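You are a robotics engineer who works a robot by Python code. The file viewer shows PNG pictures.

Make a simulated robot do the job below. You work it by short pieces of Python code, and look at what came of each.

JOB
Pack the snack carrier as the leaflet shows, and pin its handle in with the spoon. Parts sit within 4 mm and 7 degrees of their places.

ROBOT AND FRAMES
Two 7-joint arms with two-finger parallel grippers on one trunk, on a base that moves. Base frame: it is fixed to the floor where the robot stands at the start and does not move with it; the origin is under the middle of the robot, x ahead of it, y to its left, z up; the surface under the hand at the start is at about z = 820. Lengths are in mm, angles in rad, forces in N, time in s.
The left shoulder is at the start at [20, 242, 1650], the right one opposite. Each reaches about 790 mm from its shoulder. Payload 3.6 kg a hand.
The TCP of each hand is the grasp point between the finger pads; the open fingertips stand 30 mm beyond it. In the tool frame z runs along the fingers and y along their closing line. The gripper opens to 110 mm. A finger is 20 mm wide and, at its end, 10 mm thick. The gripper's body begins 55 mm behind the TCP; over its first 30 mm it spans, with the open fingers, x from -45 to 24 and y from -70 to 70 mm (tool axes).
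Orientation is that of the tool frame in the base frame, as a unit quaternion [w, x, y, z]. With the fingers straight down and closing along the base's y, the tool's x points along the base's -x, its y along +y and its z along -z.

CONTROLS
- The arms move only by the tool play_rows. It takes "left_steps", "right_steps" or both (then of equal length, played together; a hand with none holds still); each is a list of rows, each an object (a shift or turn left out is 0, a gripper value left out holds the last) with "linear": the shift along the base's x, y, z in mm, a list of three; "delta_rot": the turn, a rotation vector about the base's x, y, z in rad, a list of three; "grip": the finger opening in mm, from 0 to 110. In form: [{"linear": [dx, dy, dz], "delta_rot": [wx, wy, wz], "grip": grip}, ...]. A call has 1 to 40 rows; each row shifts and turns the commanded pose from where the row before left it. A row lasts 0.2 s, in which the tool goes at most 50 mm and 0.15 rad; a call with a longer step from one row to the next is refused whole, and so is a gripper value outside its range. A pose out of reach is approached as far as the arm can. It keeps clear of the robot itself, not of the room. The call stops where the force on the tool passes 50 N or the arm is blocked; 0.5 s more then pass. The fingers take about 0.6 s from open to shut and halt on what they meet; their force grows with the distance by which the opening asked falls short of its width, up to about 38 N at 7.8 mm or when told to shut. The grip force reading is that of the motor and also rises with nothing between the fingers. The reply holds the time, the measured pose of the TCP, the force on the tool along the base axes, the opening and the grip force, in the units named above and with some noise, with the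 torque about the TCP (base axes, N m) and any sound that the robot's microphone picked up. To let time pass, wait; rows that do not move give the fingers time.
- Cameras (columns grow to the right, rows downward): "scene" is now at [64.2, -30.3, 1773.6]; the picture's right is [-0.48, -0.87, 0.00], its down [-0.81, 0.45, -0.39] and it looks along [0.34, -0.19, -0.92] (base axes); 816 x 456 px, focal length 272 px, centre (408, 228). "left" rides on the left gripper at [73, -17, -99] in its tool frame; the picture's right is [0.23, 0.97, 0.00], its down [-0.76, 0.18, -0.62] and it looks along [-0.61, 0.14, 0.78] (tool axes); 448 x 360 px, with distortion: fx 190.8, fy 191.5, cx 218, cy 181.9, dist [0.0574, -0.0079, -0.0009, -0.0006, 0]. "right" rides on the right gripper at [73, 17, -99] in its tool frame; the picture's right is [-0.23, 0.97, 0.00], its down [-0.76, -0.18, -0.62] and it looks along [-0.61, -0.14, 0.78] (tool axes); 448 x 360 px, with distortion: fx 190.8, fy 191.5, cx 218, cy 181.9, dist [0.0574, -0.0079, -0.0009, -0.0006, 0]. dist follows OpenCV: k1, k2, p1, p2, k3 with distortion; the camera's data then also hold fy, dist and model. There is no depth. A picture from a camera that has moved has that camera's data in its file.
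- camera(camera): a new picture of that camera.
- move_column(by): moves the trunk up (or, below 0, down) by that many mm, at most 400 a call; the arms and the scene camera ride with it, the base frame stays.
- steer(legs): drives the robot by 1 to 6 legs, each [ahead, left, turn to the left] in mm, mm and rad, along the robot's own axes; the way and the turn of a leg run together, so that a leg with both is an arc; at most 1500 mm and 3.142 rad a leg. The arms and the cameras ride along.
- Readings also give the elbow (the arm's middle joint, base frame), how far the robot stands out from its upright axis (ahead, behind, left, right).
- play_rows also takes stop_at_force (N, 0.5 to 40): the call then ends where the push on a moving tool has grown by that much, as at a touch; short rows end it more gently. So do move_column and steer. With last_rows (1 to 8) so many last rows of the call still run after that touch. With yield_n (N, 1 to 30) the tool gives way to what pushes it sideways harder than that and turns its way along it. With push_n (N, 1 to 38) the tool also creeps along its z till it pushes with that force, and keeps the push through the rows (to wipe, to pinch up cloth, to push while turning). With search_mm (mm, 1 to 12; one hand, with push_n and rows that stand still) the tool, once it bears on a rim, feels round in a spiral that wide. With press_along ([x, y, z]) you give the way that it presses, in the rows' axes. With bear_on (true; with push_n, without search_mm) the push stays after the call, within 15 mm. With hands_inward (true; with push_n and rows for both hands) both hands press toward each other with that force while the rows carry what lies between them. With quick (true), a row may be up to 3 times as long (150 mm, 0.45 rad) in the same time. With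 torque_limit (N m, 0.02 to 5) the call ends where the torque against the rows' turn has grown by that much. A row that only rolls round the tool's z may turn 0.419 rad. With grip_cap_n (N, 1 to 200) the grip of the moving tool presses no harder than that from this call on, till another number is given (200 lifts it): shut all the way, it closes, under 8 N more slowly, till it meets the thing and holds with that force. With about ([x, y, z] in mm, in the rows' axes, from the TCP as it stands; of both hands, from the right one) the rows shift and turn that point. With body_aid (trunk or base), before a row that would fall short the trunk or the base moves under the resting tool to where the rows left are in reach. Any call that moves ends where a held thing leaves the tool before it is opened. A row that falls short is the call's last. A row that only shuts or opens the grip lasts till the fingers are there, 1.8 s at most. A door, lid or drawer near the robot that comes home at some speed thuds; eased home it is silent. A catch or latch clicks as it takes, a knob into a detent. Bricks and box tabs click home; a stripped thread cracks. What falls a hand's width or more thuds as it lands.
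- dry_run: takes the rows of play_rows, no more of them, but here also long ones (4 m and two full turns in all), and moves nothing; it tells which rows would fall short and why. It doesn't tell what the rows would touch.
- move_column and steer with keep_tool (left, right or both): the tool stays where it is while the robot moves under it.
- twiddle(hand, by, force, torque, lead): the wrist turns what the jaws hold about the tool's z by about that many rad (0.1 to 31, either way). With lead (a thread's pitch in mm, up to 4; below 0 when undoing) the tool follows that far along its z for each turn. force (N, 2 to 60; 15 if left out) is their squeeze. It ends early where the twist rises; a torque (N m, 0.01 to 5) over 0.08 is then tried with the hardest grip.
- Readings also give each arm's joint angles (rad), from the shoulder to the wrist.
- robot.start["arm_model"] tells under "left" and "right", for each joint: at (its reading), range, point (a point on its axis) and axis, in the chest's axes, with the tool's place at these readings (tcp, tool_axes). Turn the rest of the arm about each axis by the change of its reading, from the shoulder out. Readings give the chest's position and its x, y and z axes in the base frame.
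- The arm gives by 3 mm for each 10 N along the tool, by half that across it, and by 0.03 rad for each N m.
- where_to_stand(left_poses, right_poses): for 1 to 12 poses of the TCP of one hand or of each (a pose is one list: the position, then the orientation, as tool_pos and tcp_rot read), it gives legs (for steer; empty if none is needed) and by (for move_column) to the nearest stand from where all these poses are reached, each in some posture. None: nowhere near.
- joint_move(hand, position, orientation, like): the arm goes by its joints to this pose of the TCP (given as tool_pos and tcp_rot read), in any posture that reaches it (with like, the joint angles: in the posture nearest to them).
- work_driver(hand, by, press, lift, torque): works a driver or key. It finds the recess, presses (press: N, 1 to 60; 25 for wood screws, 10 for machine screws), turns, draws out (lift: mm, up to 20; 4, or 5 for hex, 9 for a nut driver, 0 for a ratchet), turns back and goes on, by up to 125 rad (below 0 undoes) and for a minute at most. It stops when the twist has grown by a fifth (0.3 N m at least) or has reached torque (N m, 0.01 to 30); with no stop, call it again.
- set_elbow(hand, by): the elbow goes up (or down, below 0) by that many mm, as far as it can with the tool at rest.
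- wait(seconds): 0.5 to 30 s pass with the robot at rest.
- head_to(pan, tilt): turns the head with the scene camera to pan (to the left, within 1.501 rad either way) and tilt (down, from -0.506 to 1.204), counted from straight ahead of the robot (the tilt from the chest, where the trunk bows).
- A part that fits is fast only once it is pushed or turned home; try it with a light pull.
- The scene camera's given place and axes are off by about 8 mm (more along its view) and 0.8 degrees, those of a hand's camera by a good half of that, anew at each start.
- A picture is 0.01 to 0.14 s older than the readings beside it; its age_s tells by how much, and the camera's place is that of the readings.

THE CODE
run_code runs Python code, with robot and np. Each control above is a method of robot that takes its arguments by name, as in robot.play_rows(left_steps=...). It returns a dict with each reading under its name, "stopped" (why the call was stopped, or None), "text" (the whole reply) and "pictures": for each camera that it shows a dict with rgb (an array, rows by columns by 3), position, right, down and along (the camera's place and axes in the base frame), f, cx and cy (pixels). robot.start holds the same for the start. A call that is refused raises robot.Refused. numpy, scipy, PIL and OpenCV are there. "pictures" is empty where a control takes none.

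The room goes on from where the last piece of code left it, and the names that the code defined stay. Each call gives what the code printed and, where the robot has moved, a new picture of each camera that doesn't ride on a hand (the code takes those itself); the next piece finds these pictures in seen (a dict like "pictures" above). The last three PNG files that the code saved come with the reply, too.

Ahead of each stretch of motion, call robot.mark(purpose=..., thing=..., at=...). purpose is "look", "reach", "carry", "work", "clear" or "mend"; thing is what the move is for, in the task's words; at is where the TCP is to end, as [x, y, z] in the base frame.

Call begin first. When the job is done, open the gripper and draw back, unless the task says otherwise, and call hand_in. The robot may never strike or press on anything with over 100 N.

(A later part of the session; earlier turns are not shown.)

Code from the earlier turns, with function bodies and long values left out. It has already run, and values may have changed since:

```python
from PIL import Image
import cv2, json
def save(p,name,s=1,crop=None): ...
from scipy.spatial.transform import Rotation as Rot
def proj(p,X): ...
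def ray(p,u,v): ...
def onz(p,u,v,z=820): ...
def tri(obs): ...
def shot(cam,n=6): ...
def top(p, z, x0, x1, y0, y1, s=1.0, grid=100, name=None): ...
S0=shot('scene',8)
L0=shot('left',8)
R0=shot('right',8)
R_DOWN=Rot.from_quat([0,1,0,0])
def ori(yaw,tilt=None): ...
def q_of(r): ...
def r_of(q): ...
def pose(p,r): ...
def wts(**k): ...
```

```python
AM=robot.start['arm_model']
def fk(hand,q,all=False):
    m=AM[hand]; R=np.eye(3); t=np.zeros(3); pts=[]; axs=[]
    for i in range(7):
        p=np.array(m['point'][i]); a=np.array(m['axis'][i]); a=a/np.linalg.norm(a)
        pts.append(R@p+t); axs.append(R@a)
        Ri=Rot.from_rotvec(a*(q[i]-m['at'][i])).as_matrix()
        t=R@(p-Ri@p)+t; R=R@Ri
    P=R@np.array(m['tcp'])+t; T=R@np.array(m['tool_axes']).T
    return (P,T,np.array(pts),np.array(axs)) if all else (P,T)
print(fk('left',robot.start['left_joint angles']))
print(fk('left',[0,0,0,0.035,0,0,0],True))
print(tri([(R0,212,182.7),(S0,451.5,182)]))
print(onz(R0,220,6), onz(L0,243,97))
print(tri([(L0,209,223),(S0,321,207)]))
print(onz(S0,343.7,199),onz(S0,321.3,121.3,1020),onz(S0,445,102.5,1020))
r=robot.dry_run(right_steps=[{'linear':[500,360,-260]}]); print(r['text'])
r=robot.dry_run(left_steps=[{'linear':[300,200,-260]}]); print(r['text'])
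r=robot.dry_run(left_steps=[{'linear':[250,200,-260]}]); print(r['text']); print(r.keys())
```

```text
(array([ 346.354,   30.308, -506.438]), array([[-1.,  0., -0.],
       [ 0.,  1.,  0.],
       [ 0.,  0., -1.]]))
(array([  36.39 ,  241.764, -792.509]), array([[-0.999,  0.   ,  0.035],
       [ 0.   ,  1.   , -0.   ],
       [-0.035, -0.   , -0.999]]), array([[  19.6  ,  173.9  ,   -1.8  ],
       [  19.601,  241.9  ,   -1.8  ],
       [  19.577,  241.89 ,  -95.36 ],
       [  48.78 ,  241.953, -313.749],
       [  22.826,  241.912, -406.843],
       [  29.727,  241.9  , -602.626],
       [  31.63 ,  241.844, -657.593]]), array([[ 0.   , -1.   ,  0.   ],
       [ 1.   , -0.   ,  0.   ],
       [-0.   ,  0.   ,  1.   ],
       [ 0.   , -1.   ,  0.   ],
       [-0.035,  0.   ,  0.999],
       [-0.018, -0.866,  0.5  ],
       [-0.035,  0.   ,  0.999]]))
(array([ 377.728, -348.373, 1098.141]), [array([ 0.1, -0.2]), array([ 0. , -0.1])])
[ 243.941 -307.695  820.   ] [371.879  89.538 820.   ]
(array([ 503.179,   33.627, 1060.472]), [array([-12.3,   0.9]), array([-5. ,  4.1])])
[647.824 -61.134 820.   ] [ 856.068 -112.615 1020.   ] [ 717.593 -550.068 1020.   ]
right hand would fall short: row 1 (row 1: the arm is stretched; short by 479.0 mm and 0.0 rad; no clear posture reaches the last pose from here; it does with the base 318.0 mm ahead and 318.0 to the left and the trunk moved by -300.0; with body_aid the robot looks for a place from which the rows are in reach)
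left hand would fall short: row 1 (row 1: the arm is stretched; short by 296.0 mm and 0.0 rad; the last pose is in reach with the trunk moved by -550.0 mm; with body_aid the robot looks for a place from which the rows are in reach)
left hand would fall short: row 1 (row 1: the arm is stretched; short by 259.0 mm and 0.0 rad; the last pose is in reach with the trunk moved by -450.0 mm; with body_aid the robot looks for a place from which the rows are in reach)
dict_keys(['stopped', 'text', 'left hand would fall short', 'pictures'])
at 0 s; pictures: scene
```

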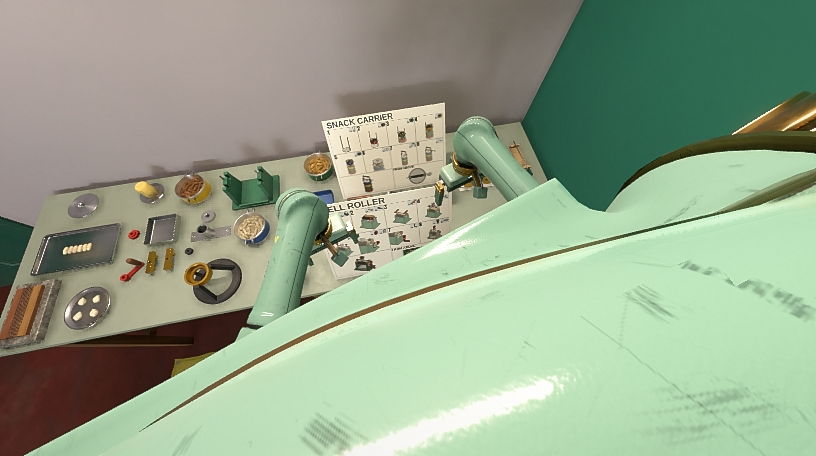

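```python
robot.mark(purpose='look',thing='tins of the snack carrier',at=[347,30,1148])
r=robot.head_to(pan=0.6,tilt=0.9); print(r['text'])
S1=shot('scene',8); save(S1,'a.png',2)
```

```text
time_s: 1.7
left_tool_pos: [347.4, 29.9, 1147.5]
left_tcp_rot: [0.0, 0.0, 1.0, -0.001]
left_contact_force: [-0.8, 0.4, 0.6]
left_wrist_torque: [-0.02, -0.03, -0.01]
left_width: 109.9
left_finger_force: 0.1
left_joint angles: [0.213, -0.101, -0.599, 1.375, 0.682, -1.967, 1.25]
left_elbow: [104.9, 193.3, 1349.7]
right_tool_pos: [339.4, -333.4, 1145.2]
right_tcp_rot: [-0.001, 0.0, 1.0, 0.0]
right_contact_force: [0.1, 0.5, -0.7]
right_wrist_torque: [-0.02, 0.01, 0.0]
right_width: 110.2
right_finger_force: 0.1
right_joint angles: [0.002, 0.337, -0.058, 1.613, 0.97, -1.944, 0.702]
right_elbow: [51.0, -341.4, 1355.3]
trunk travel left (down, up): [-763.0, 0.0]
robot x, y, heading: [-1.2, 1.9, -0.001]
stands out: [402.0, 270.0, 300.0, 404.0]
chest position: [0.7, -0.8, 1651.4]
chest axes: [[1.0, 0.0, 0.0008], [0.0, 1.0, 0.0001], [-0.0008, -0.0001, 1.0]]
head pan, tilt: [0.599, 0.902]
at 2 s; pictures: scene, a.png
```

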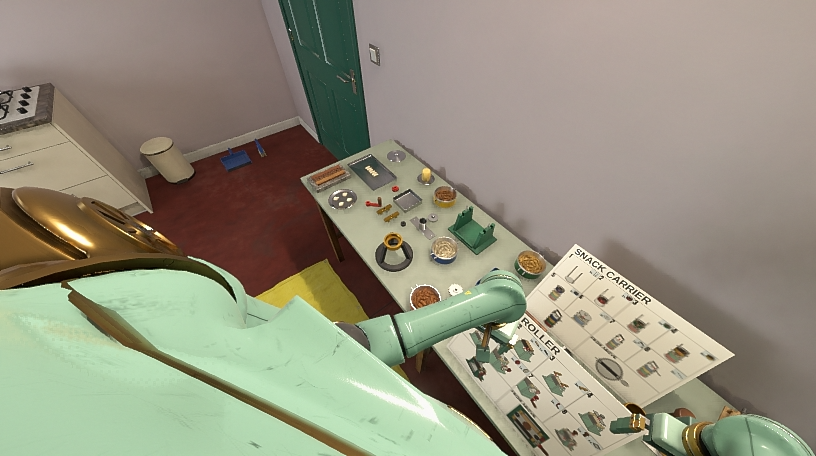

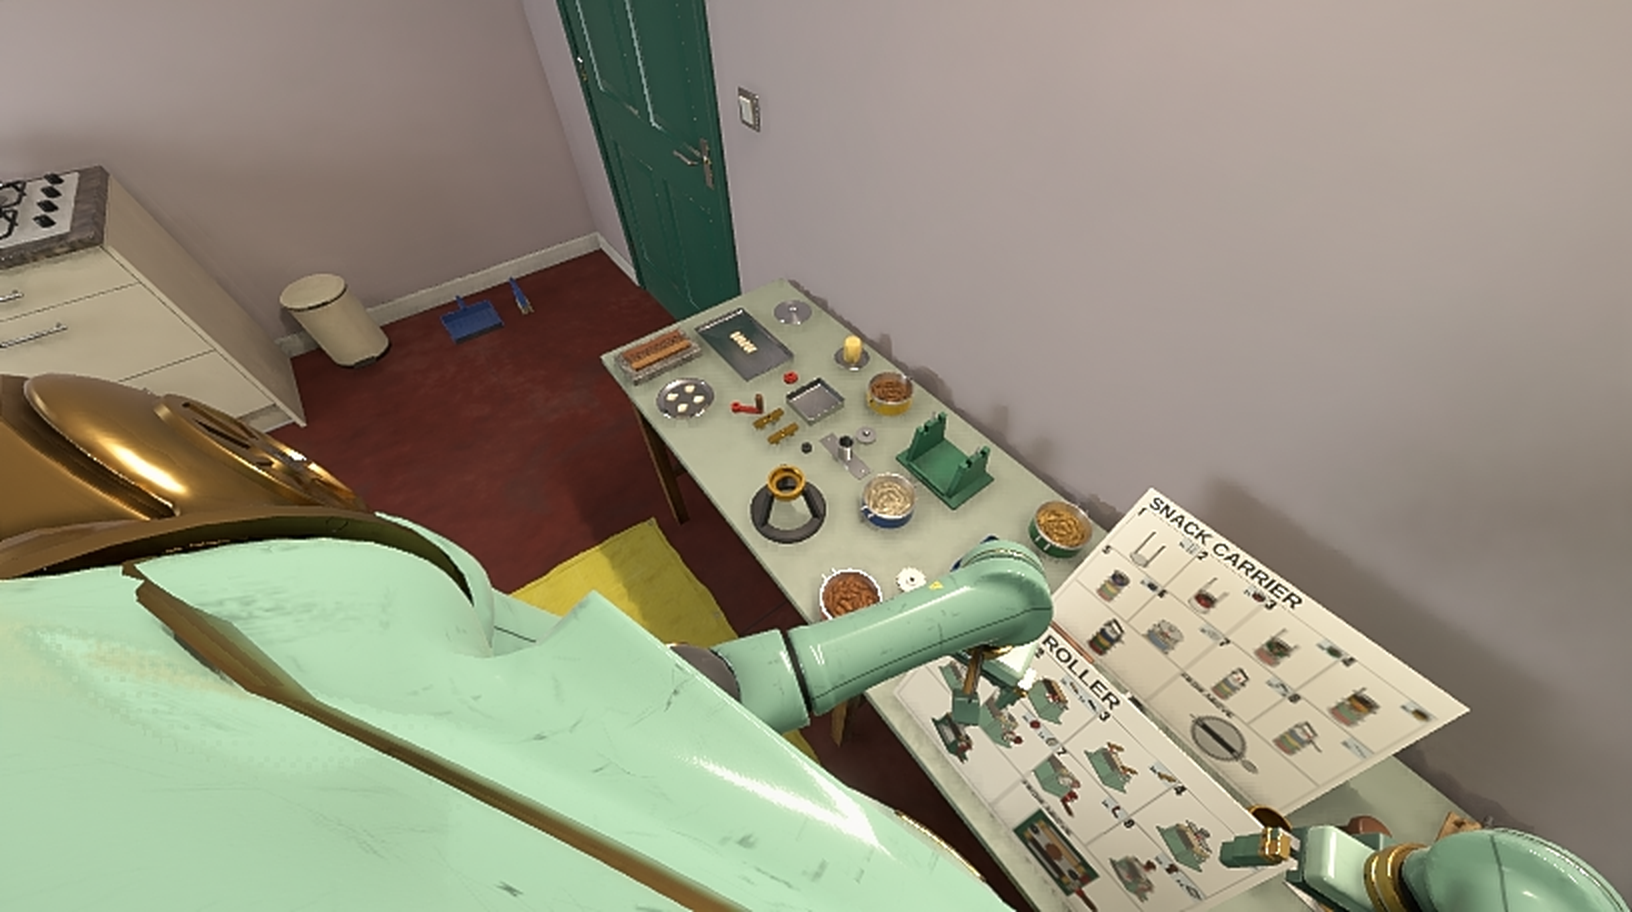

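```python
TH=-0.295
U=np.array([np.cos(TH),np.sin(TH),0]); V=np.array([-np.sin(TH),np.cos(TH),0]); Z=np.array([0,0,1.])
def T(u,v,z): return u*U+v*V+z*Z
def uv(X): return np.array([np.dot(X[:2],U[:2]),np.dot(X[:2],V[:2]),X[2]])
def plane(p,O,A,B,a0,a1,b0,b1,s=1.,grid=100,name=None):
    # picture up=+A, left=+B
    aa=a1-np.arange(int((a1-a0)*s))/s; bb=b1-np.arange(int((b1-b0)*s))/s
    X=np.asarray(O,float)+aa[:,None,None]*A+bb[None,:,None]*B
    w=proj(p,X).astype(np.float32)
    im=cv2.remap(p['rgb'],w[...,0],w[...,1],cv2.INTER_CUBIC)
    if grid:
        o=im.copy()
        ga=range(int(np.ceil(a0/grid))*grid,int(a1)+1,grid); gb=range(int(np.ceil(b0/grid))*grid,int(b1)+1,grid)
        for x in ga:
            r=int(round((a1-x)*s)); cv2.line(o,(0,r),(im.shape[1],r),(0,255,255),1)
        for y in gb:
            c=int(round((b1-y)*s)); cv2.line(o,(c,0),(c,im.shape[0]),(0,255,255),1)
        im=cv2.addWeighted(im,.75,o,.25,0)
        for x in ga: cv2.putText(im,str(x),(2,int((a1-x)*s)-2),0,.45,(255,0,255),1)
        for y in gb: cv2.putText(im,str(y),(int((b1-y)*s)+2,12),0,.45,(255,0,255),1)
    if name: Image.fromarray(im).save(name)
    return im
plane(S1,[0,0,820],U,V,200,1000,-750,1350,.9,100,'a.png')
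for n,(a,b) in dict(leg1=(342,261),leg2=(418,372),wallcorner=(300,124),doorfoot=(318,143),cab=(153,212)).items(): print(n,uv(onz(S1,a,b,0)))
print(uv(onz(S1,300,178)),uv(onz(S1,393,139)),uv(onz(S0,520,122)))
save(S1,'b.png',7,(370,170,570,330))
save(L0,'c.png',10,(235,115,335,245))
```

```text
leg1 [ 351.63  1237.548   -0.   ]
leg2 [313.427 287.01    0.   ]
wallcorner [ 934.045 3232.369    0.   ]
doorfoot [ 922.416 2744.486    0.   ]
cab [-691.812 2720.589    0.   ]
[ 306.137 1292.87   820.   ] [ 907.626 1268.619  820.   ] [ 865.851 -701.494  820.   ]
at 2 s; pictures: a.png, b.png, c.png
```

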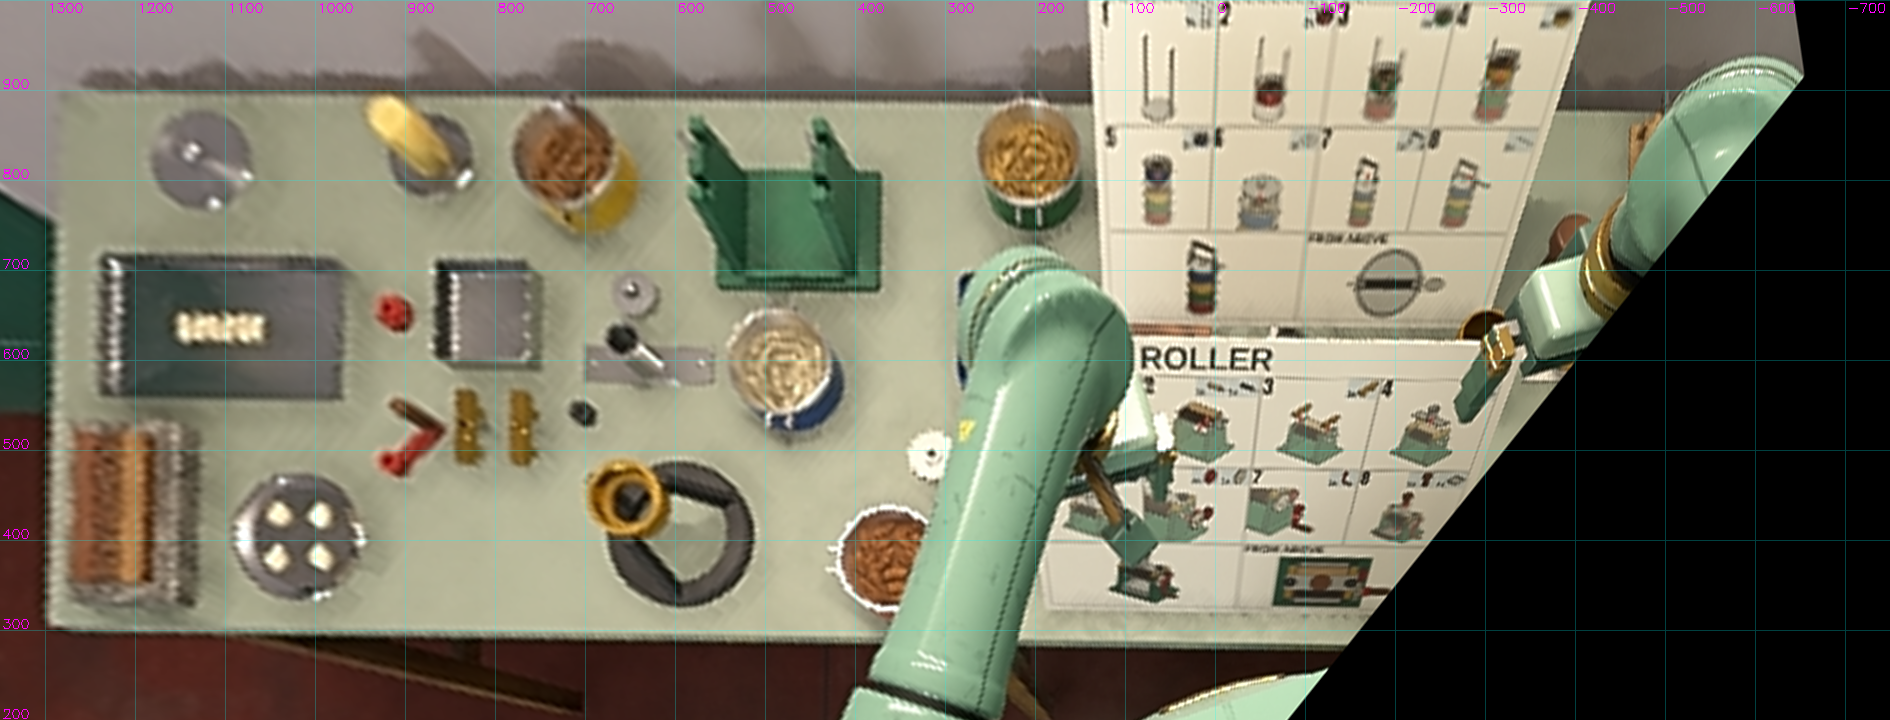

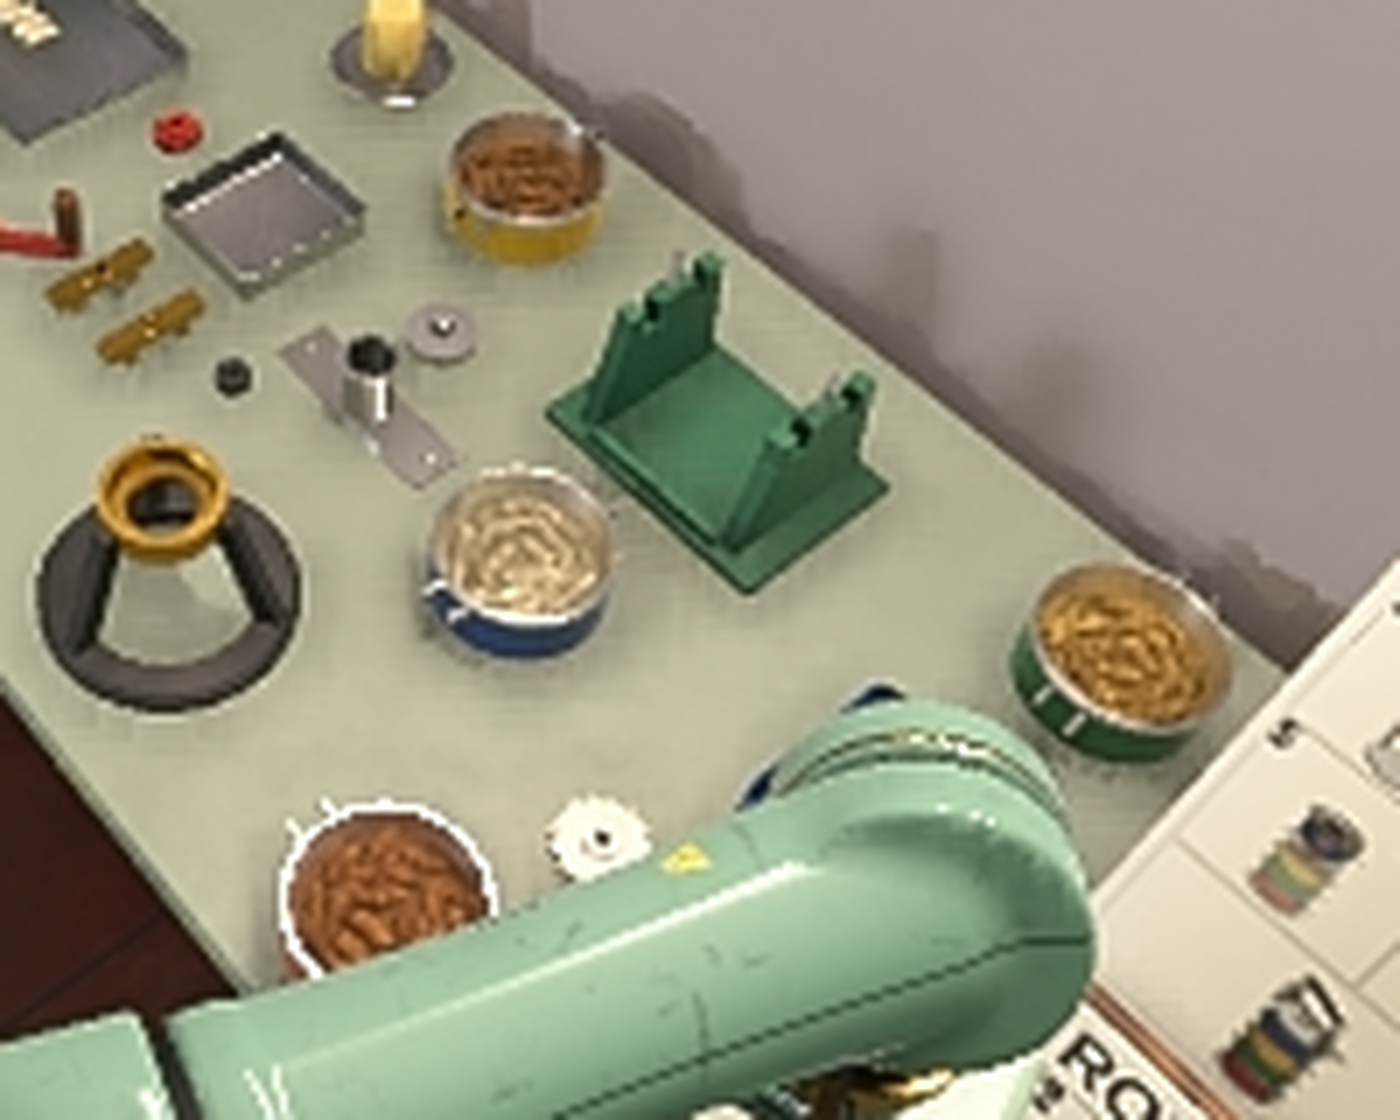

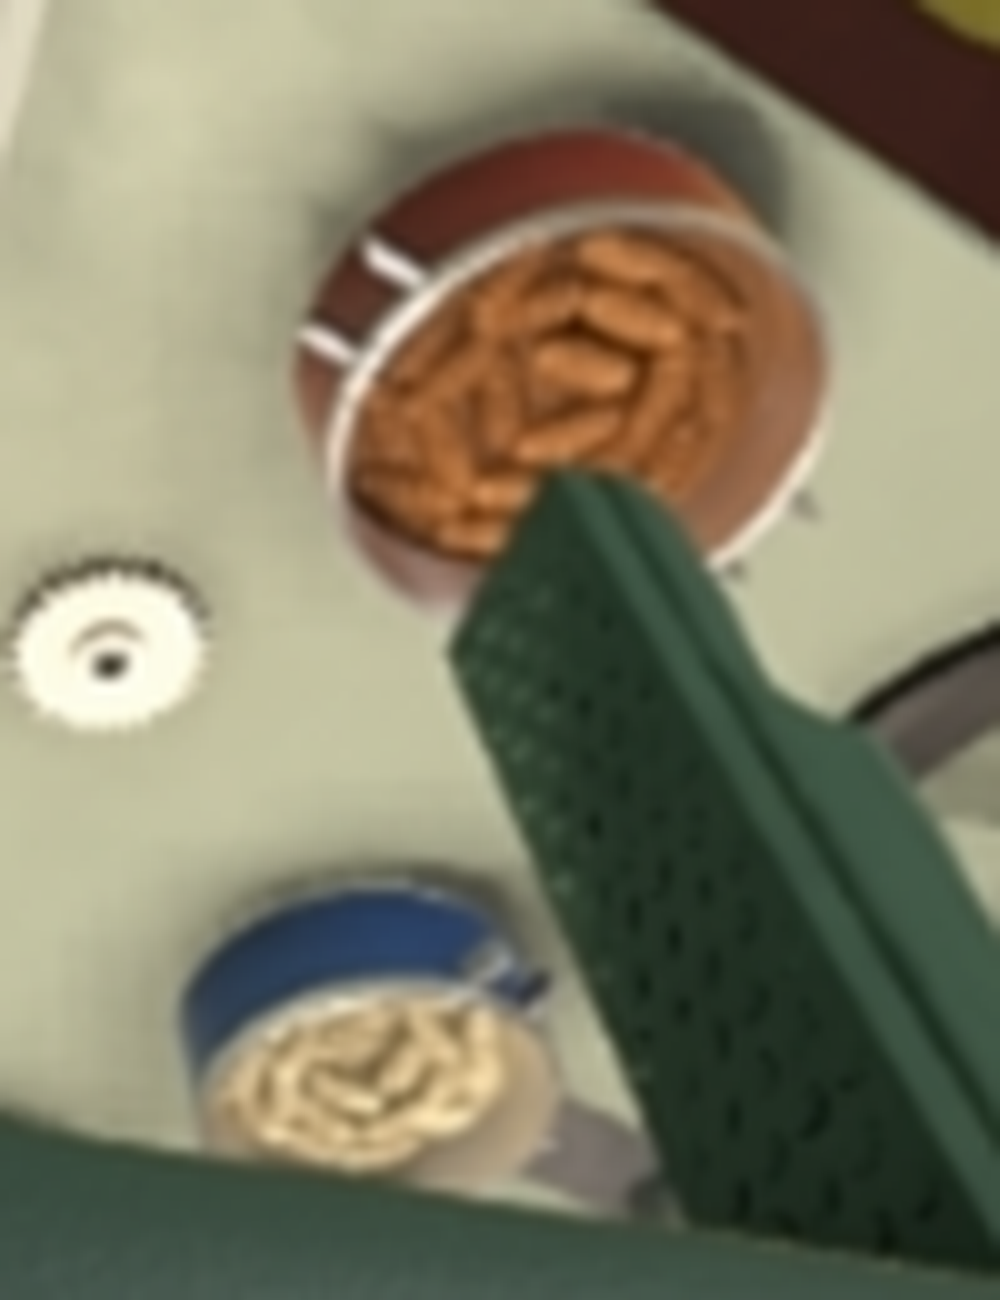

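```python
from scipy.optimize import least_squares
def fitc(P):
    P=np.array(P)[:,:2]; A=np.c_[2*P,np.ones(len(P))]; s=np.linalg.lstsq(A,(P**2).sum(1),rcond=None)[0]
    r=np.sqrt(s[2]+s[0]**2+s[1]**2); return s[:2],r,np.std(np.linalg.norm(P-s[:2],axis=1))
def zp(pts,off,s): return [((a+.5)/s-.5+off[0],(b+.5)/s-.5+off[1]) for a,b in pts]
rim=zp([(330,470),(400,300),(620,200),(780,255),(828,370),(790,485),(720,565),(420,605),(350,540)],(235,115),10)
rimS=zp([(280,900),(300,835),(380,800),(460,830),(497,900),(310,970)],(370,170),7)
lug=zp([(368,247),(303,333),(812,510),(742,575)],(235,115),10)
for z in (860,865,870,875,880):
    print(z,fitc([onz(L0,a,b,z) for a,b in rim]),fitc([onz(S1,a,b,z) for a,b in rimS]))
print(fitc([onz(L0,a,b,822) for a,b in zp([(295,370),(370,235),(480,150),(590,128),(700,160)],(235,115),10)]))
print(np.array([onz(L0,a,b,865) for a,b in lug]))
ST={}
def upd(r):
    for k,v in r.items():
        if k not in('pictures',): ST[k]=v
    return r
upd(r)
def cur(h='left'): return np.array(ST[h+'_tool_pos'],float), r_of(ST[h+'_tcp_rot'])
def yaw_tilt(R):
    M=R.as_matrix(); return round(float(np.arctan2(-M[1,0],-M[0,0])),4), np.round(M[:2,2],4)
def rep(h='left'):
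    print('stop',ST.get('stopped'),'|',h,ST[h+'_tool_pos'],yaw_tilt(cur(h)[1]),'F',ST[h+'_contact_force'],'M',ST[h+'_wrist_torque'],'w',ST[h+'_width'],ST[h+'_finger_force'])
    print('   q',ST[h+'_joint angles'],'elbow',ST[h+'_elbow'],'base',ST['robot x, y, heading'],'chest',ST['chest position'],'t',ST['time_s'])
    for l in ST['text'].split('\n'):
        if not l.startswith(('left_','right_','time_s','trunk tr','robot x','stands out','chest','head pan')): print('   >>',l)
def path(h,way,grip=None,v=200.,w=0.6,gspan=(0,1),nmin=2,blend=True,start=None):
    # way: list of (pos, rot or None); eased speed, rounded corners
    p0,r0=start or cur(h); P=[p0]; Rs=[r0]
    for p,r_ in way: P.append(np.array(p,float)); Rs.append(r_ if r_ is not None else Rs[-1])
    seg=[max(np.linalg.norm(P[i+1]-P[i])/v,(Rs[i+1]*Rs[i].inv()).magnitude()/w,1e-3) for i in range(len(P)-1)]
    c=np.r_[0,np.cumsum(seg)]; n=max(nmin,int(np.ceil(c[-1]/.2+1.6)))
    while True:
        k=np.minimum(np.arange(n),np.arange(n)[::-1]); wt=np.where(k==0,.4,np.where(k==1,.8,1.)); s=np.r_[0,np.cumsum(wt)]/wt.sum()*c[-1]
        ps=[];rs=[]
        for t in s:
            i=min(np.searchsorted(c,t,'right')-1,len(seg)-1); f=(t-c[i])/seg[i]
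            ps.append(P[i]+f*(P[i+1]-P[i])); rs.append(Rot.from_rotvec(f*(Rs[i+1]*Rs[i].inv()).as_rotvec())*Rs[i])
        ps=np.array(ps)
        if blend and len(way)>1 and n>4: ps[2:-2]=.25*ps[1:-3]+.5*ps[2:-2]+.25*ps[3:-1]
        rows=[dict(linear=[float(a) for a in ps[i+1]-ps[i]],delta_rot=[float(a) for a in (rs[i+1]*rs[i].inv()).as_rotvec()]) for i in range(n)]
        if max(np.linalg.norm(x['linear']) for x in rows)<49.5 and max(np.linalg.norm(x['delta_rot']) for x in rows)<.149: break
        n+=1
    if grip is not None:
        g0=min(110,max(0,ST[h+'_width']))
        for i,x in enumerate(rows):
            f=np.clip(((i+1)/n-gspan[0])/(gspan[1]-gspan[0]),0,1)
            if f>0: x['grip']=float(grip)
    return rows
def dry(h,way,**k):
    rows=path(h,way,**k); t=robot.dry_run(**{h+'_steps':rows})['text']; print(len(rows),t); return t
def go(h,way,grip=None,v=200.,w=.6,gspan=(0,1),nmin=2,still=0,**k):
    rows=path(h,way,grip,v,w,gspan,nmin)+[{'linear':[0,0,0]}]*still
    r=upd(robot.play_rows(**{h+'_steps':rows},**k)); rep(h); return r
def ik_all(h,P,R,base,cz,n=60,seed=0):
    # solutions over the redundancy; base=(x,y,heading)
    B=Rot.from_rotvec([0,0,base[2]]).as_matrix(); O=np.array([base[0],base[1],cz])
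    Pt=B.T@(np.array(P)-O); Tt=B.T@R.as_matrix(); rg=np.array(AM[h]['range']); rs=np.random.RandomState(seed); out=[]
    for i in range(n):
        q=np.clip(np.array(AM[h]['at'])+rs.randn(7)*np.array([.5,.5,.6,.4,.8,.4,1.5]),rg[:,0],rg[:,1])
        for it in range(60):
            p,Tm,pts,ax=fk(h,q,True); e=np.r_[(Pt-p)/300,Rot.from_matrix(Tt@Tm.T).as_rotvec()]
            if np.linalg.norm(e)<2e-3: out.append((q.copy(),pts@B.T+O)); break
            J=np.r_[np.cross(ax,p-pts).T/300,ax.T]; dq=J.T@np.linalg.solve(J@J.T+.003*np.eye(6),e)
            q=np.clip(q+dq*min(1,.5/np.abs(dq).max()),rg[:,0],rg[:,1])
    return out
def show_ik(h,P,R,base,cz,n=25):
    o=sorted(ik_all(h,P,R,base,cz,n),key=lambda a:a[1][3][2]); print(len(o),'solutions')
    for q,pts in o[::max(1,len(o)//4)]: print('  q',np.round(q,2),'elbow',np.round(pts[3]),'uv',np.round(uv(pts[3])))
show_ik('left',[412,250,880],ori(-1.87),(0,0,0),1450)
show_ik('left',[197,-508,880],ori(-1.57),(0,0,-1.6),1450)
show_ik('left',[197,-508,1150],ori(-1.57),(0,0,-1.6),1450)
```

```text
860 (array([464.041, 234.42 ]), np.float64(56.44030198697168), np.float64(1.1377060031431614)) (array([453.94 , 228.815]), np.float64(56.243385735447745), np.float64(0.6416563743561964))
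865 (array([461.566, 231.556]), np.float64(55.709966816334095), np.float64(1.1229841345725298)) (array([451.924, 227.835]), np.float64(55.94207112206086), np.float64(0.6382188067232974))
870 (array([459.091, 228.692]), np.float64(54.97963164569519), np.float64(1.1082622660019052)) (array([449.908, 226.855]), np.float64(55.64075650866664), np.float64(0.6347812390904125))
875 (array([456.617, 225.828]), np.float64(54.249296475053704), np.float64(1.0935403974312699)) (array([447.892, 225.875]), np.float64(55.33944189527656), np.float64(0.6313436714575366))
880 (array([454.142, 222.964]), np.float64(53.51896130441763), np.float64(1.0788185288606513)) (array([445.875, 224.895]), np.float64(55.03812728188736), np.float64(0.6279061038246396))
(array([464.347, 235.421]), np.float64(57.15442497711436), np.float64(0.9422921218342012))
[[428.951 167.318 865.   ]
 [451.402 161.557 865.   ]
 [469.023 295.572 865.   ]
 [489.682 289.493 865.   ]]
24 solutions
  q [ 0.3   0.13 -0.21  1.08  0.67 -1.62 -1.27] elbow [ 138.  278. 1160.] uv [  51.  306. 1160.]
  q [ 0.31  0.16 -0.25  1.08  0.71 -1.61 -1.24] elbow [ 140.  284. 1162.] uv [  51.  312. 1162.]
  q [ 0.36  0.3  -0.53  1.08  0.9  -1.54 -1.11] elbow [ 151.  319. 1174.] uv [  52.  349. 1174.]
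  q [ 0.47  0.41 -0.83  1.08  1.07 -1.43 -1.01] elbow [ 169.  348. 1194.] uv [  61.  382. 1194.]
0 solutions
18 solutions
  q [ 0.69 -0.2   0.15  1.41  1.01 -2.86  1.2 ] elbow [ 178. -241. 1229.] uv [ 240. -179. 1229.]
  q [ 0.71  0.14 -0.28  1.41  1.6  -2.83  1.59] elbow [ 271. -250. 1231.] uv [ 332. -161. 1231.]
  q [ 0.76  0.28 -0.48  1.41  1.66 -2.63  1.56] elbow [ 307. -257. 1247.] uv [ 369. -157. 1247.]
  q [ 0.75 -0.4   0.43  1.41  0.42 -2.58  0.72] elbow [ 126. -242. 1252.] uv [ 191. -195. 1252.]
  q [ 0.97  0.5  -0.93  1.41  1.77 -2.19  1.48] elbow [ 364. -275. 1301.] uv [ 428. -157. 1301.]
at 2 s; pictures: none, as the robot has not moved
```

```python
VIEWS={}
def view(name,h='left',n=8):
    ps=[];tp=[];tq=[]
    for i in range(n):
        r=robot.camera(camera=h); ps.append(r['pictures'][h])
        if h+'_tool_pos' in r: tp.append(r[h+'_tool_pos']); tq.append(r[h+'_tcp_rot'])
    p=dict(ps[-1]); p['rgb']=np.clip(np.mean([q['rgb'].astype(float) for q in ps[1:]],0)+.5,0,255).astype(np.uint8)
    for k in('position','right','down','along'): p[k]=np.mean([q[k] for q in ps],0)
    if h!='scene':
        p['tp'],p['tr']=cur(h); p['w']=ST[h+'_width']
    p['base']=ST['robot x, y, heading']; p['hand']=h
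    VIEWS[name]=p; return p
L0=view('L0'); R0=view('R0','right')
robot.mark(purpose='reach',thing='red tin',at=[405,243,882])
way=[([403,244,1150],ori(-1.87))]
t=dry('left',way)
go('left',way,grip=40,gspan=(.5,1),w=.7)
L1=view('L1'); save(L1,'a.png',3)
print(robot.camera(camera='left').keys())
for p in (L0,L1):
    M=p['tr'].as_matrix(); print(M.T@(p['position']-p['tp']),M.T@p['right'],M.T@p['down'],M.T@p['along'])
```

```text
18 every row is in reach
stop None | left [400.5, 243.3, 1149.1] (-1.8674, array([ 0.001, -0.004])) F [-0.2, 0.9, 0.4] M [0.0, 0.04, 0.06] w 39.7 0.1
   q [0.412, 0.515, -0.764, 1.422, 1.18, -1.714, -0.787] elbow [152.9, 378.2, 1399.4] base [-1.2, 1.9, -0.001] chest [0.7, -0.6, 1651.4] t 5.8
   >> left joints allow a turn about the tool's z of: [2.269, -4.363]
dict_keys(['stopped', 'text', 'taken', 'pictures'])
[ 74.3   -17.098 -98.866] [ 0.227  0.974 -0.001] [-0.761  0.176 -0.624] [-0.607  0.142  0.782]
[ 74.156 -16.937 -98.131] [ 0.228  0.974 -0.001] [-0.764  0.178 -0.62 ] [-0.604  0.142  0.785]
at 6 s; pictures: scene, a.png
```

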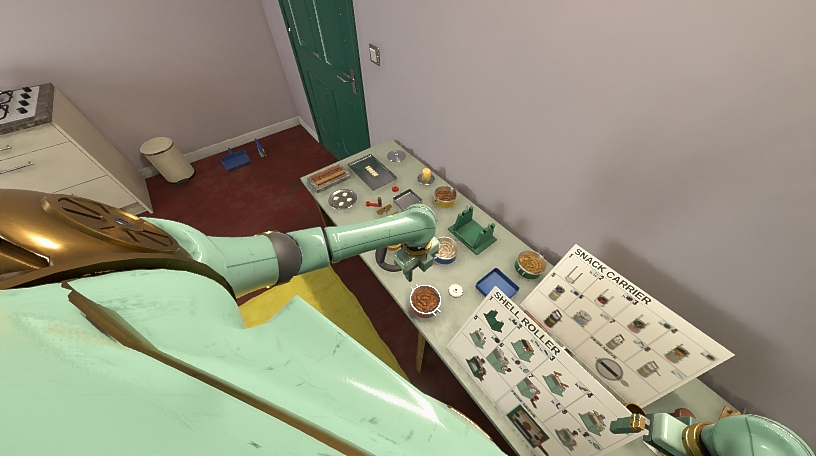

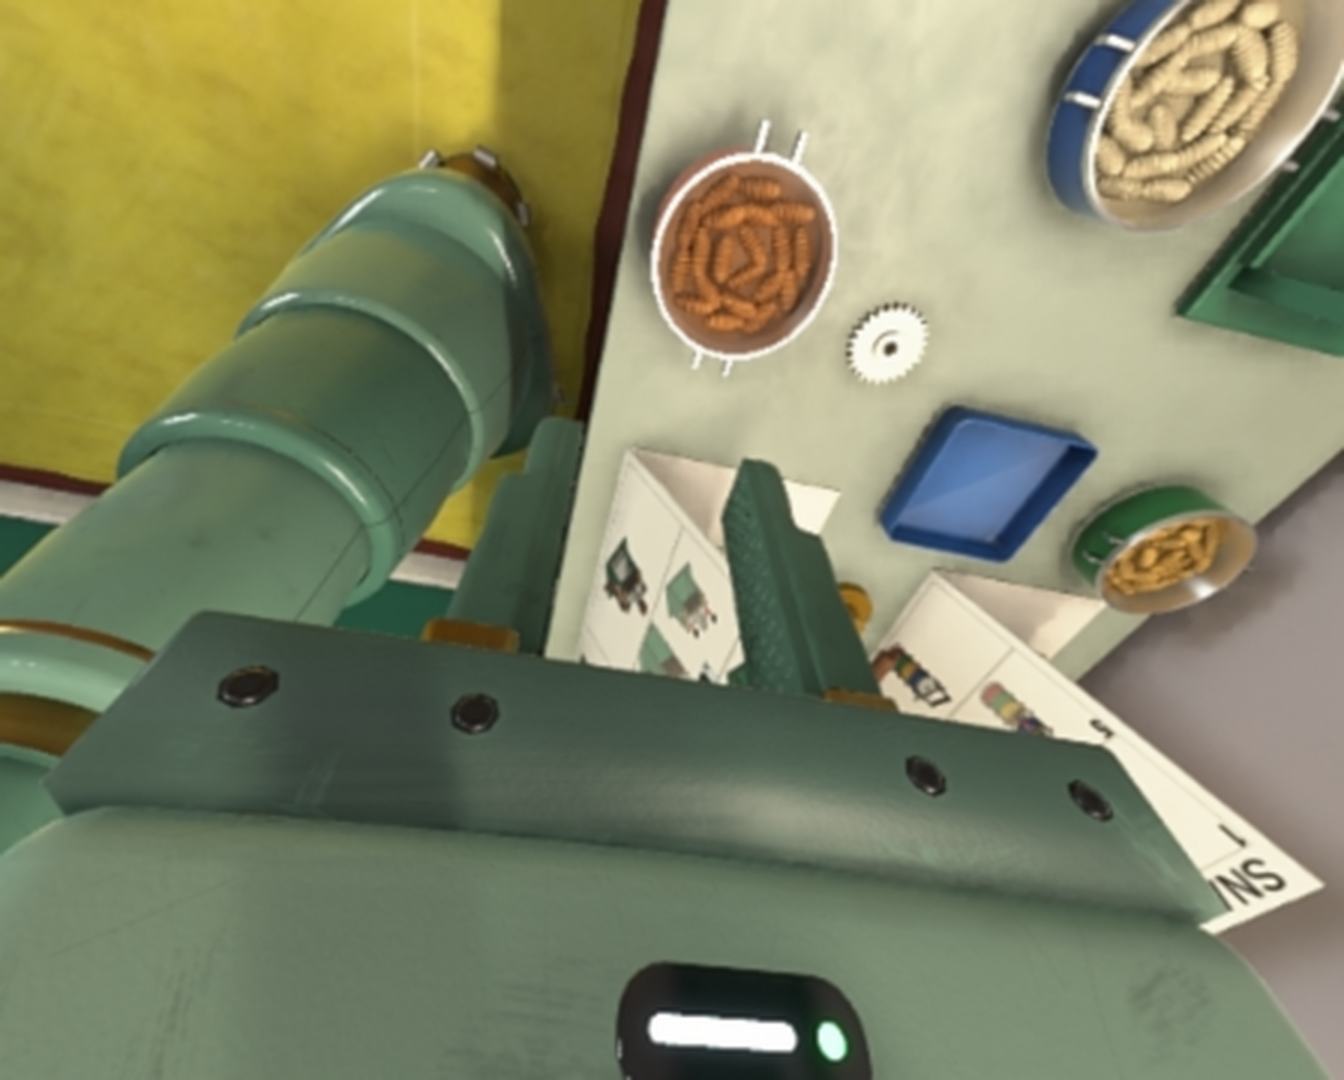

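```python
def camR(p):
    M=np.array([p['right'],p['down'],p['along']]).T; u,s,vt=np.linalg.svd(M); return u@vt
HE={}
for h,p in (('left',L0),('right',R0)):
    M=p['tr'].as_matrix(); HE[h]=(M.T@camR(p),M.T@(p['position']-p['tp']))
def tool_from(p):
    Rc,tc=HE[p['hand']]; M=camR(p)@Rc.T; return p['position']-M@tc,Rot.from_matrix(M)
a,b=tool_from(L1); print(a,yaw_tilt(b))
for a,b,z in [(428,158,60),(487,150,60),(527,215,60),(565,395,60),(0,475,0),(100,497,0),(440,557,0)]:
    X=onz(L1,a/3,b/3,z); print(X,uv(X),np.hypot(*X[:2]))
for a,b in [(120,465),(395,560),(238,335),(487,430)]:
    d=ray(L1,a/3,b/3); c=L1['position']; t=-(c[:2]@d[:2])/(d[:2]@d[:2]); X=c+t*d; print('col',np.hypot(*X[:2]),X[2])
plane(L1,[0,0,820],U,V,200,900,-100,650,1.6,50,'a.png')
plane(L1,[0,0,60],U,V,-800,500,-900,650,.7,100,'b.png')
S2=view('S2','scene'); save(S2,'c.png',5,(440,230,780,456))
```

```text
[ 400.688  243.588 1147.994] (-1.8664, array([0.001, 0.001]))
[ 20.265 232.908  60.   ] [-48.326 228.738  60.   ] 233.78755020841663
[121.991 238.62   60.   ] [ 47.345 263.779  60.   ] 267.99458694722273
[168.6   143.455  60.   ] [119.609 186.277  60.   ] 221.37164057981235
[ 179.216 -193.614   60.   ] [ 227.766 -133.145   60.   ] 263.8277678367277
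[-1212.2    -350.613     0.   ] [-1057.898  -687.902     0.   ] 1261.88667365264
[-1029.019  -424.427     0.   ] [-861.17  -705.269    0.   ] 1113.111920786094
[-259.61  -672.077    0.   ] [ -52.995 -718.524    0.   ] 720.4754912937921
col 106.37791841245009 822.1535281576457
col 118.11345535015865 753.5407100424125
col 140.0585375757094 608.0941813946793
col 145.24954369069204 427.49135910958523
at 6 s; pictures: a.png, b.png, c.png
```

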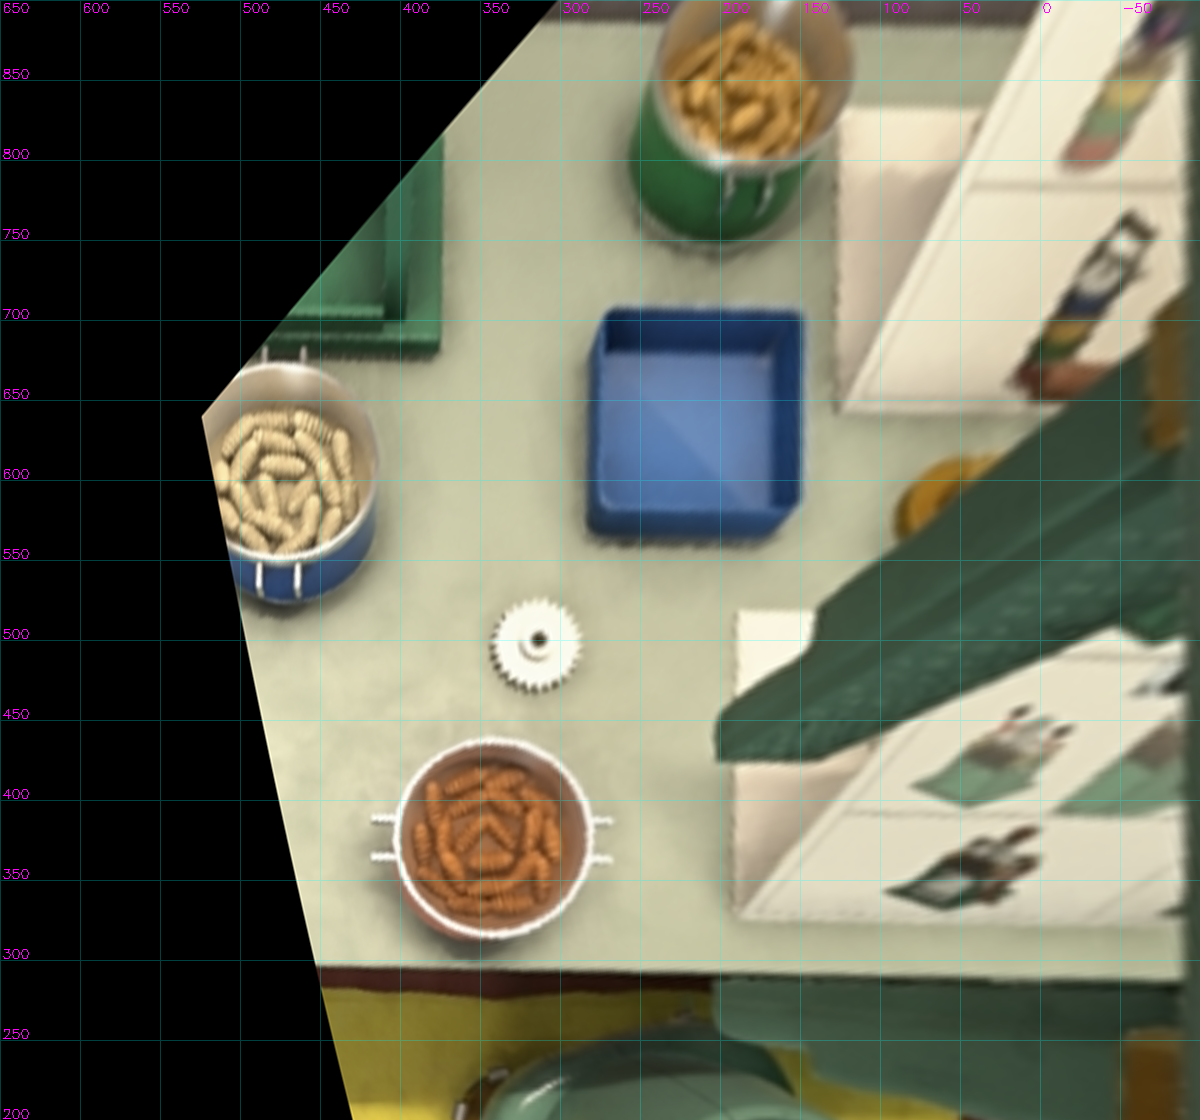

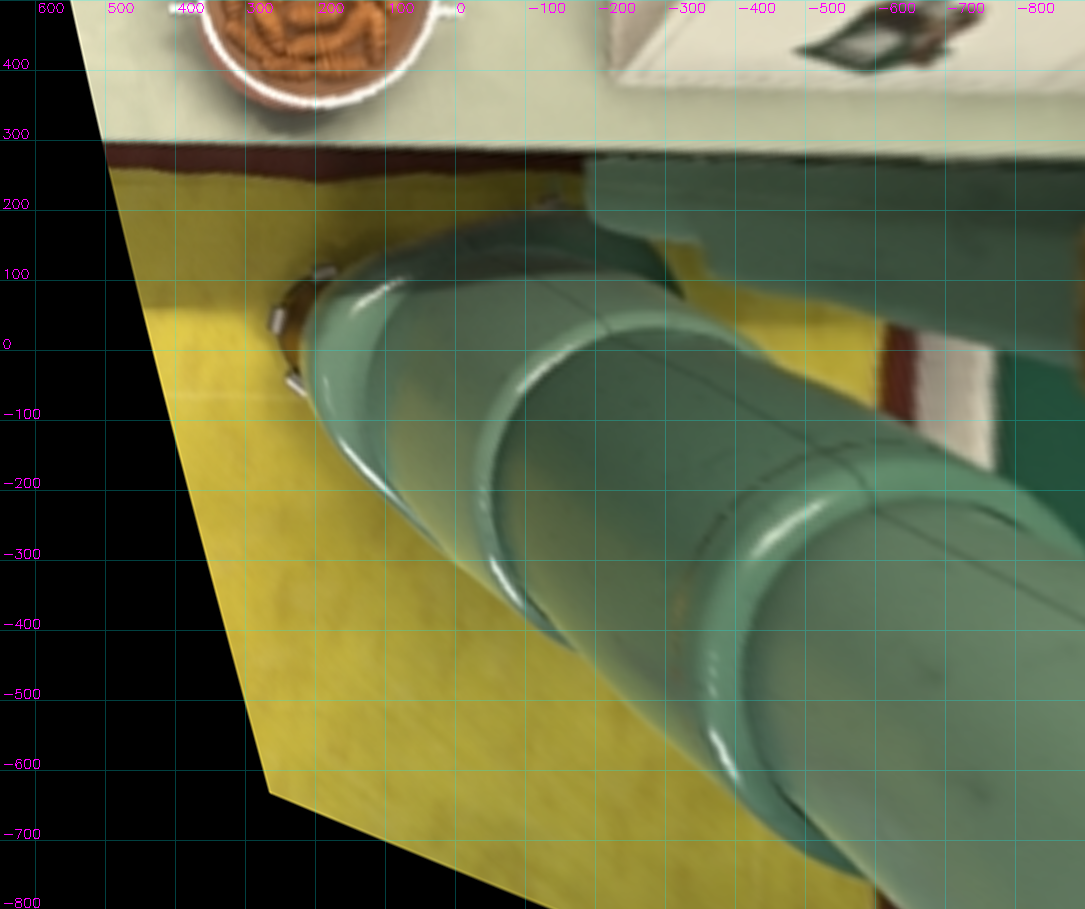

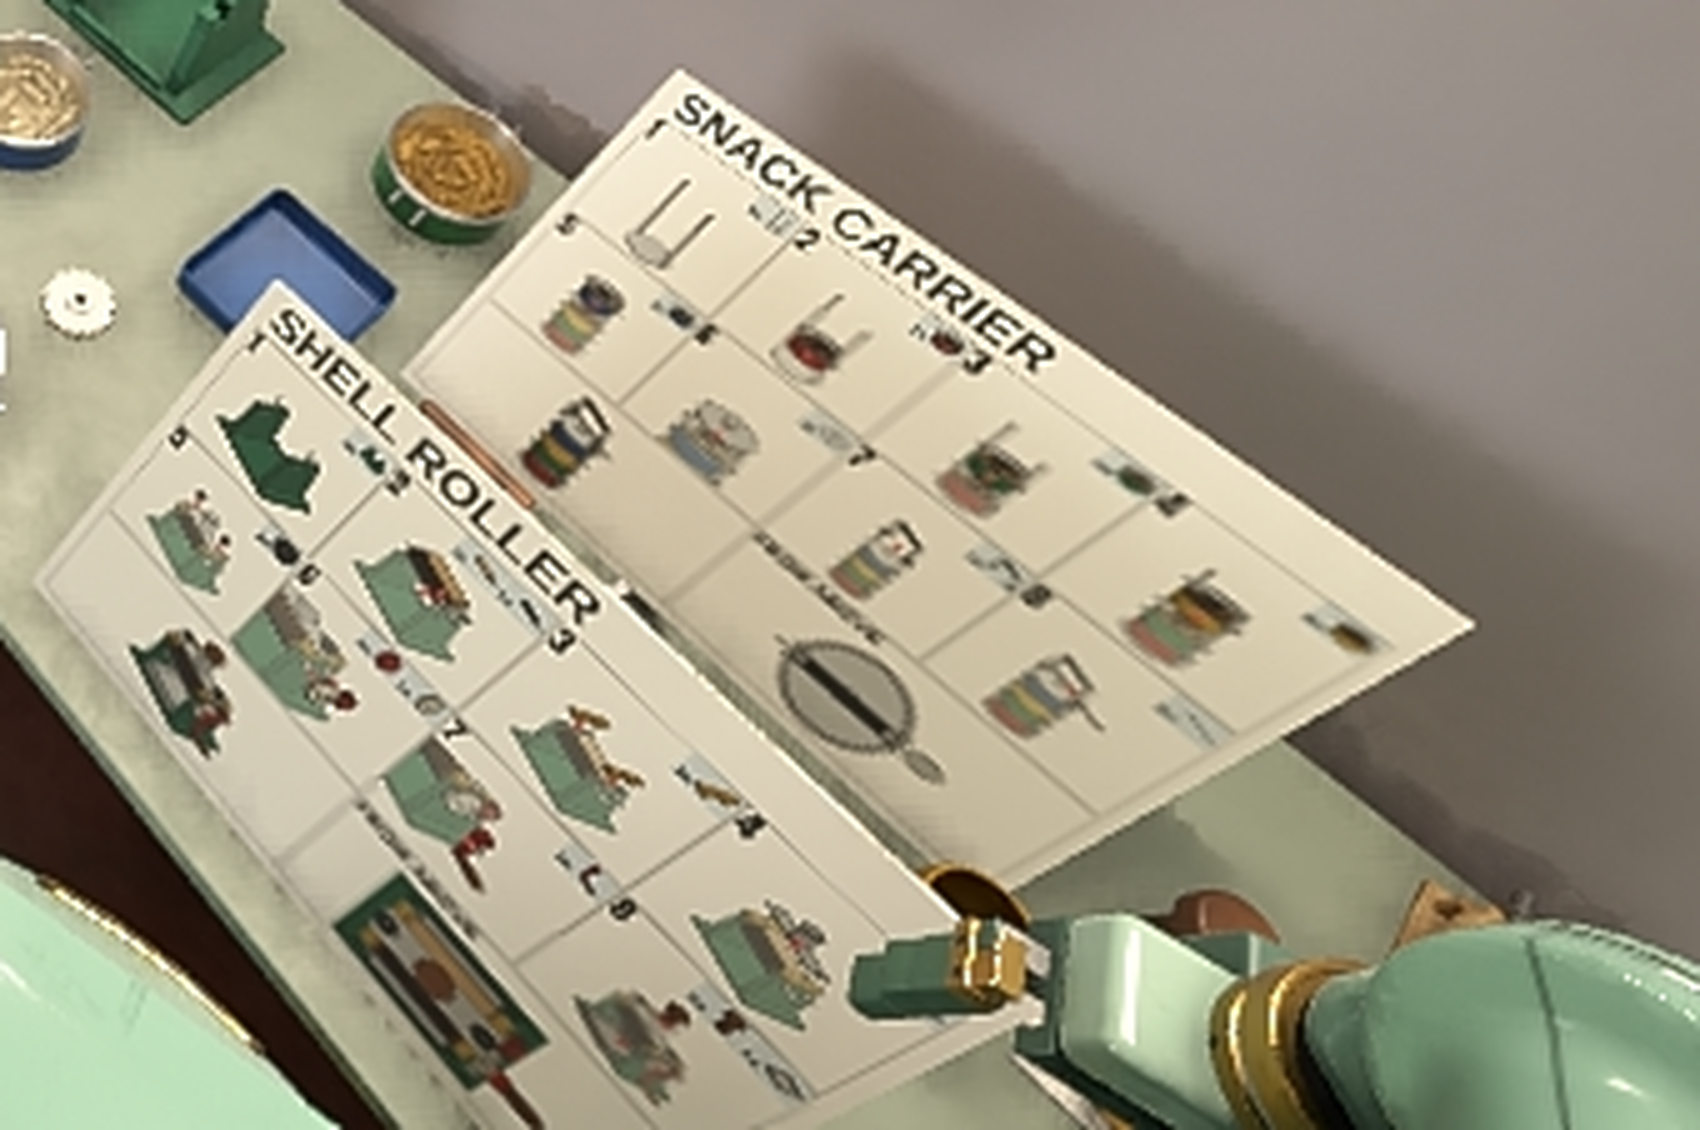

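```python
robot.mark(purpose='reach',thing='red tin',at=[405,243,882])
r=upd(robot.move_column(by=-180,keep_tool='right')); rep(); rep('right'); print(ST['chest axes'],ST['stands out'])
L2=view('L2'); save(L2,'a.png',3)
a,b=tool_from(L2); print(a,yaw_tilt(b))
```

```text
stop None | left [402.7, 244.3, 967.6] (-1.8674, array([ 0.001, -0.004])) F [0.5, 0.8, 0.1] M [0.0, 0.0, -0.05] w 39.7 0.1
   q [0.499, 0.588, -0.929, 1.436, 1.241, -1.625, -0.738] elbow [166.7, 397.2, 1237.2] base [-1.2, 1.9, -0.001] chest [3.9, -0.5, 1471.6] t 9.0
stop None | right [337.7, -333.8, 1146.9] (-0.0, array([-0.002,  0.   ])) F [-0.3, 0.1, -0.1] M [0.03, -0.02, -0.03] w 110.2 0.1
   q [0.148, 0.644, -0.113, 2.082, 1.958, -2.772, 1.644] elbow [85.7, -425.9, 1225.8] base [-1.2, 1.9, -0.001] chest [3.9, -0.5, 1471.6] t 9.0
[[1.0, 0.0, -0.0095], [0.0, 1.0, 0.0001], [0.0095, -0.0001, 1.0]] [462.0, 270.0, 474.0, 501.0]
[402.247 242.199 969.132] (-1.8648, array([ 0.001, -0.001]))
at 9 s; pictures: scene, a.png
```

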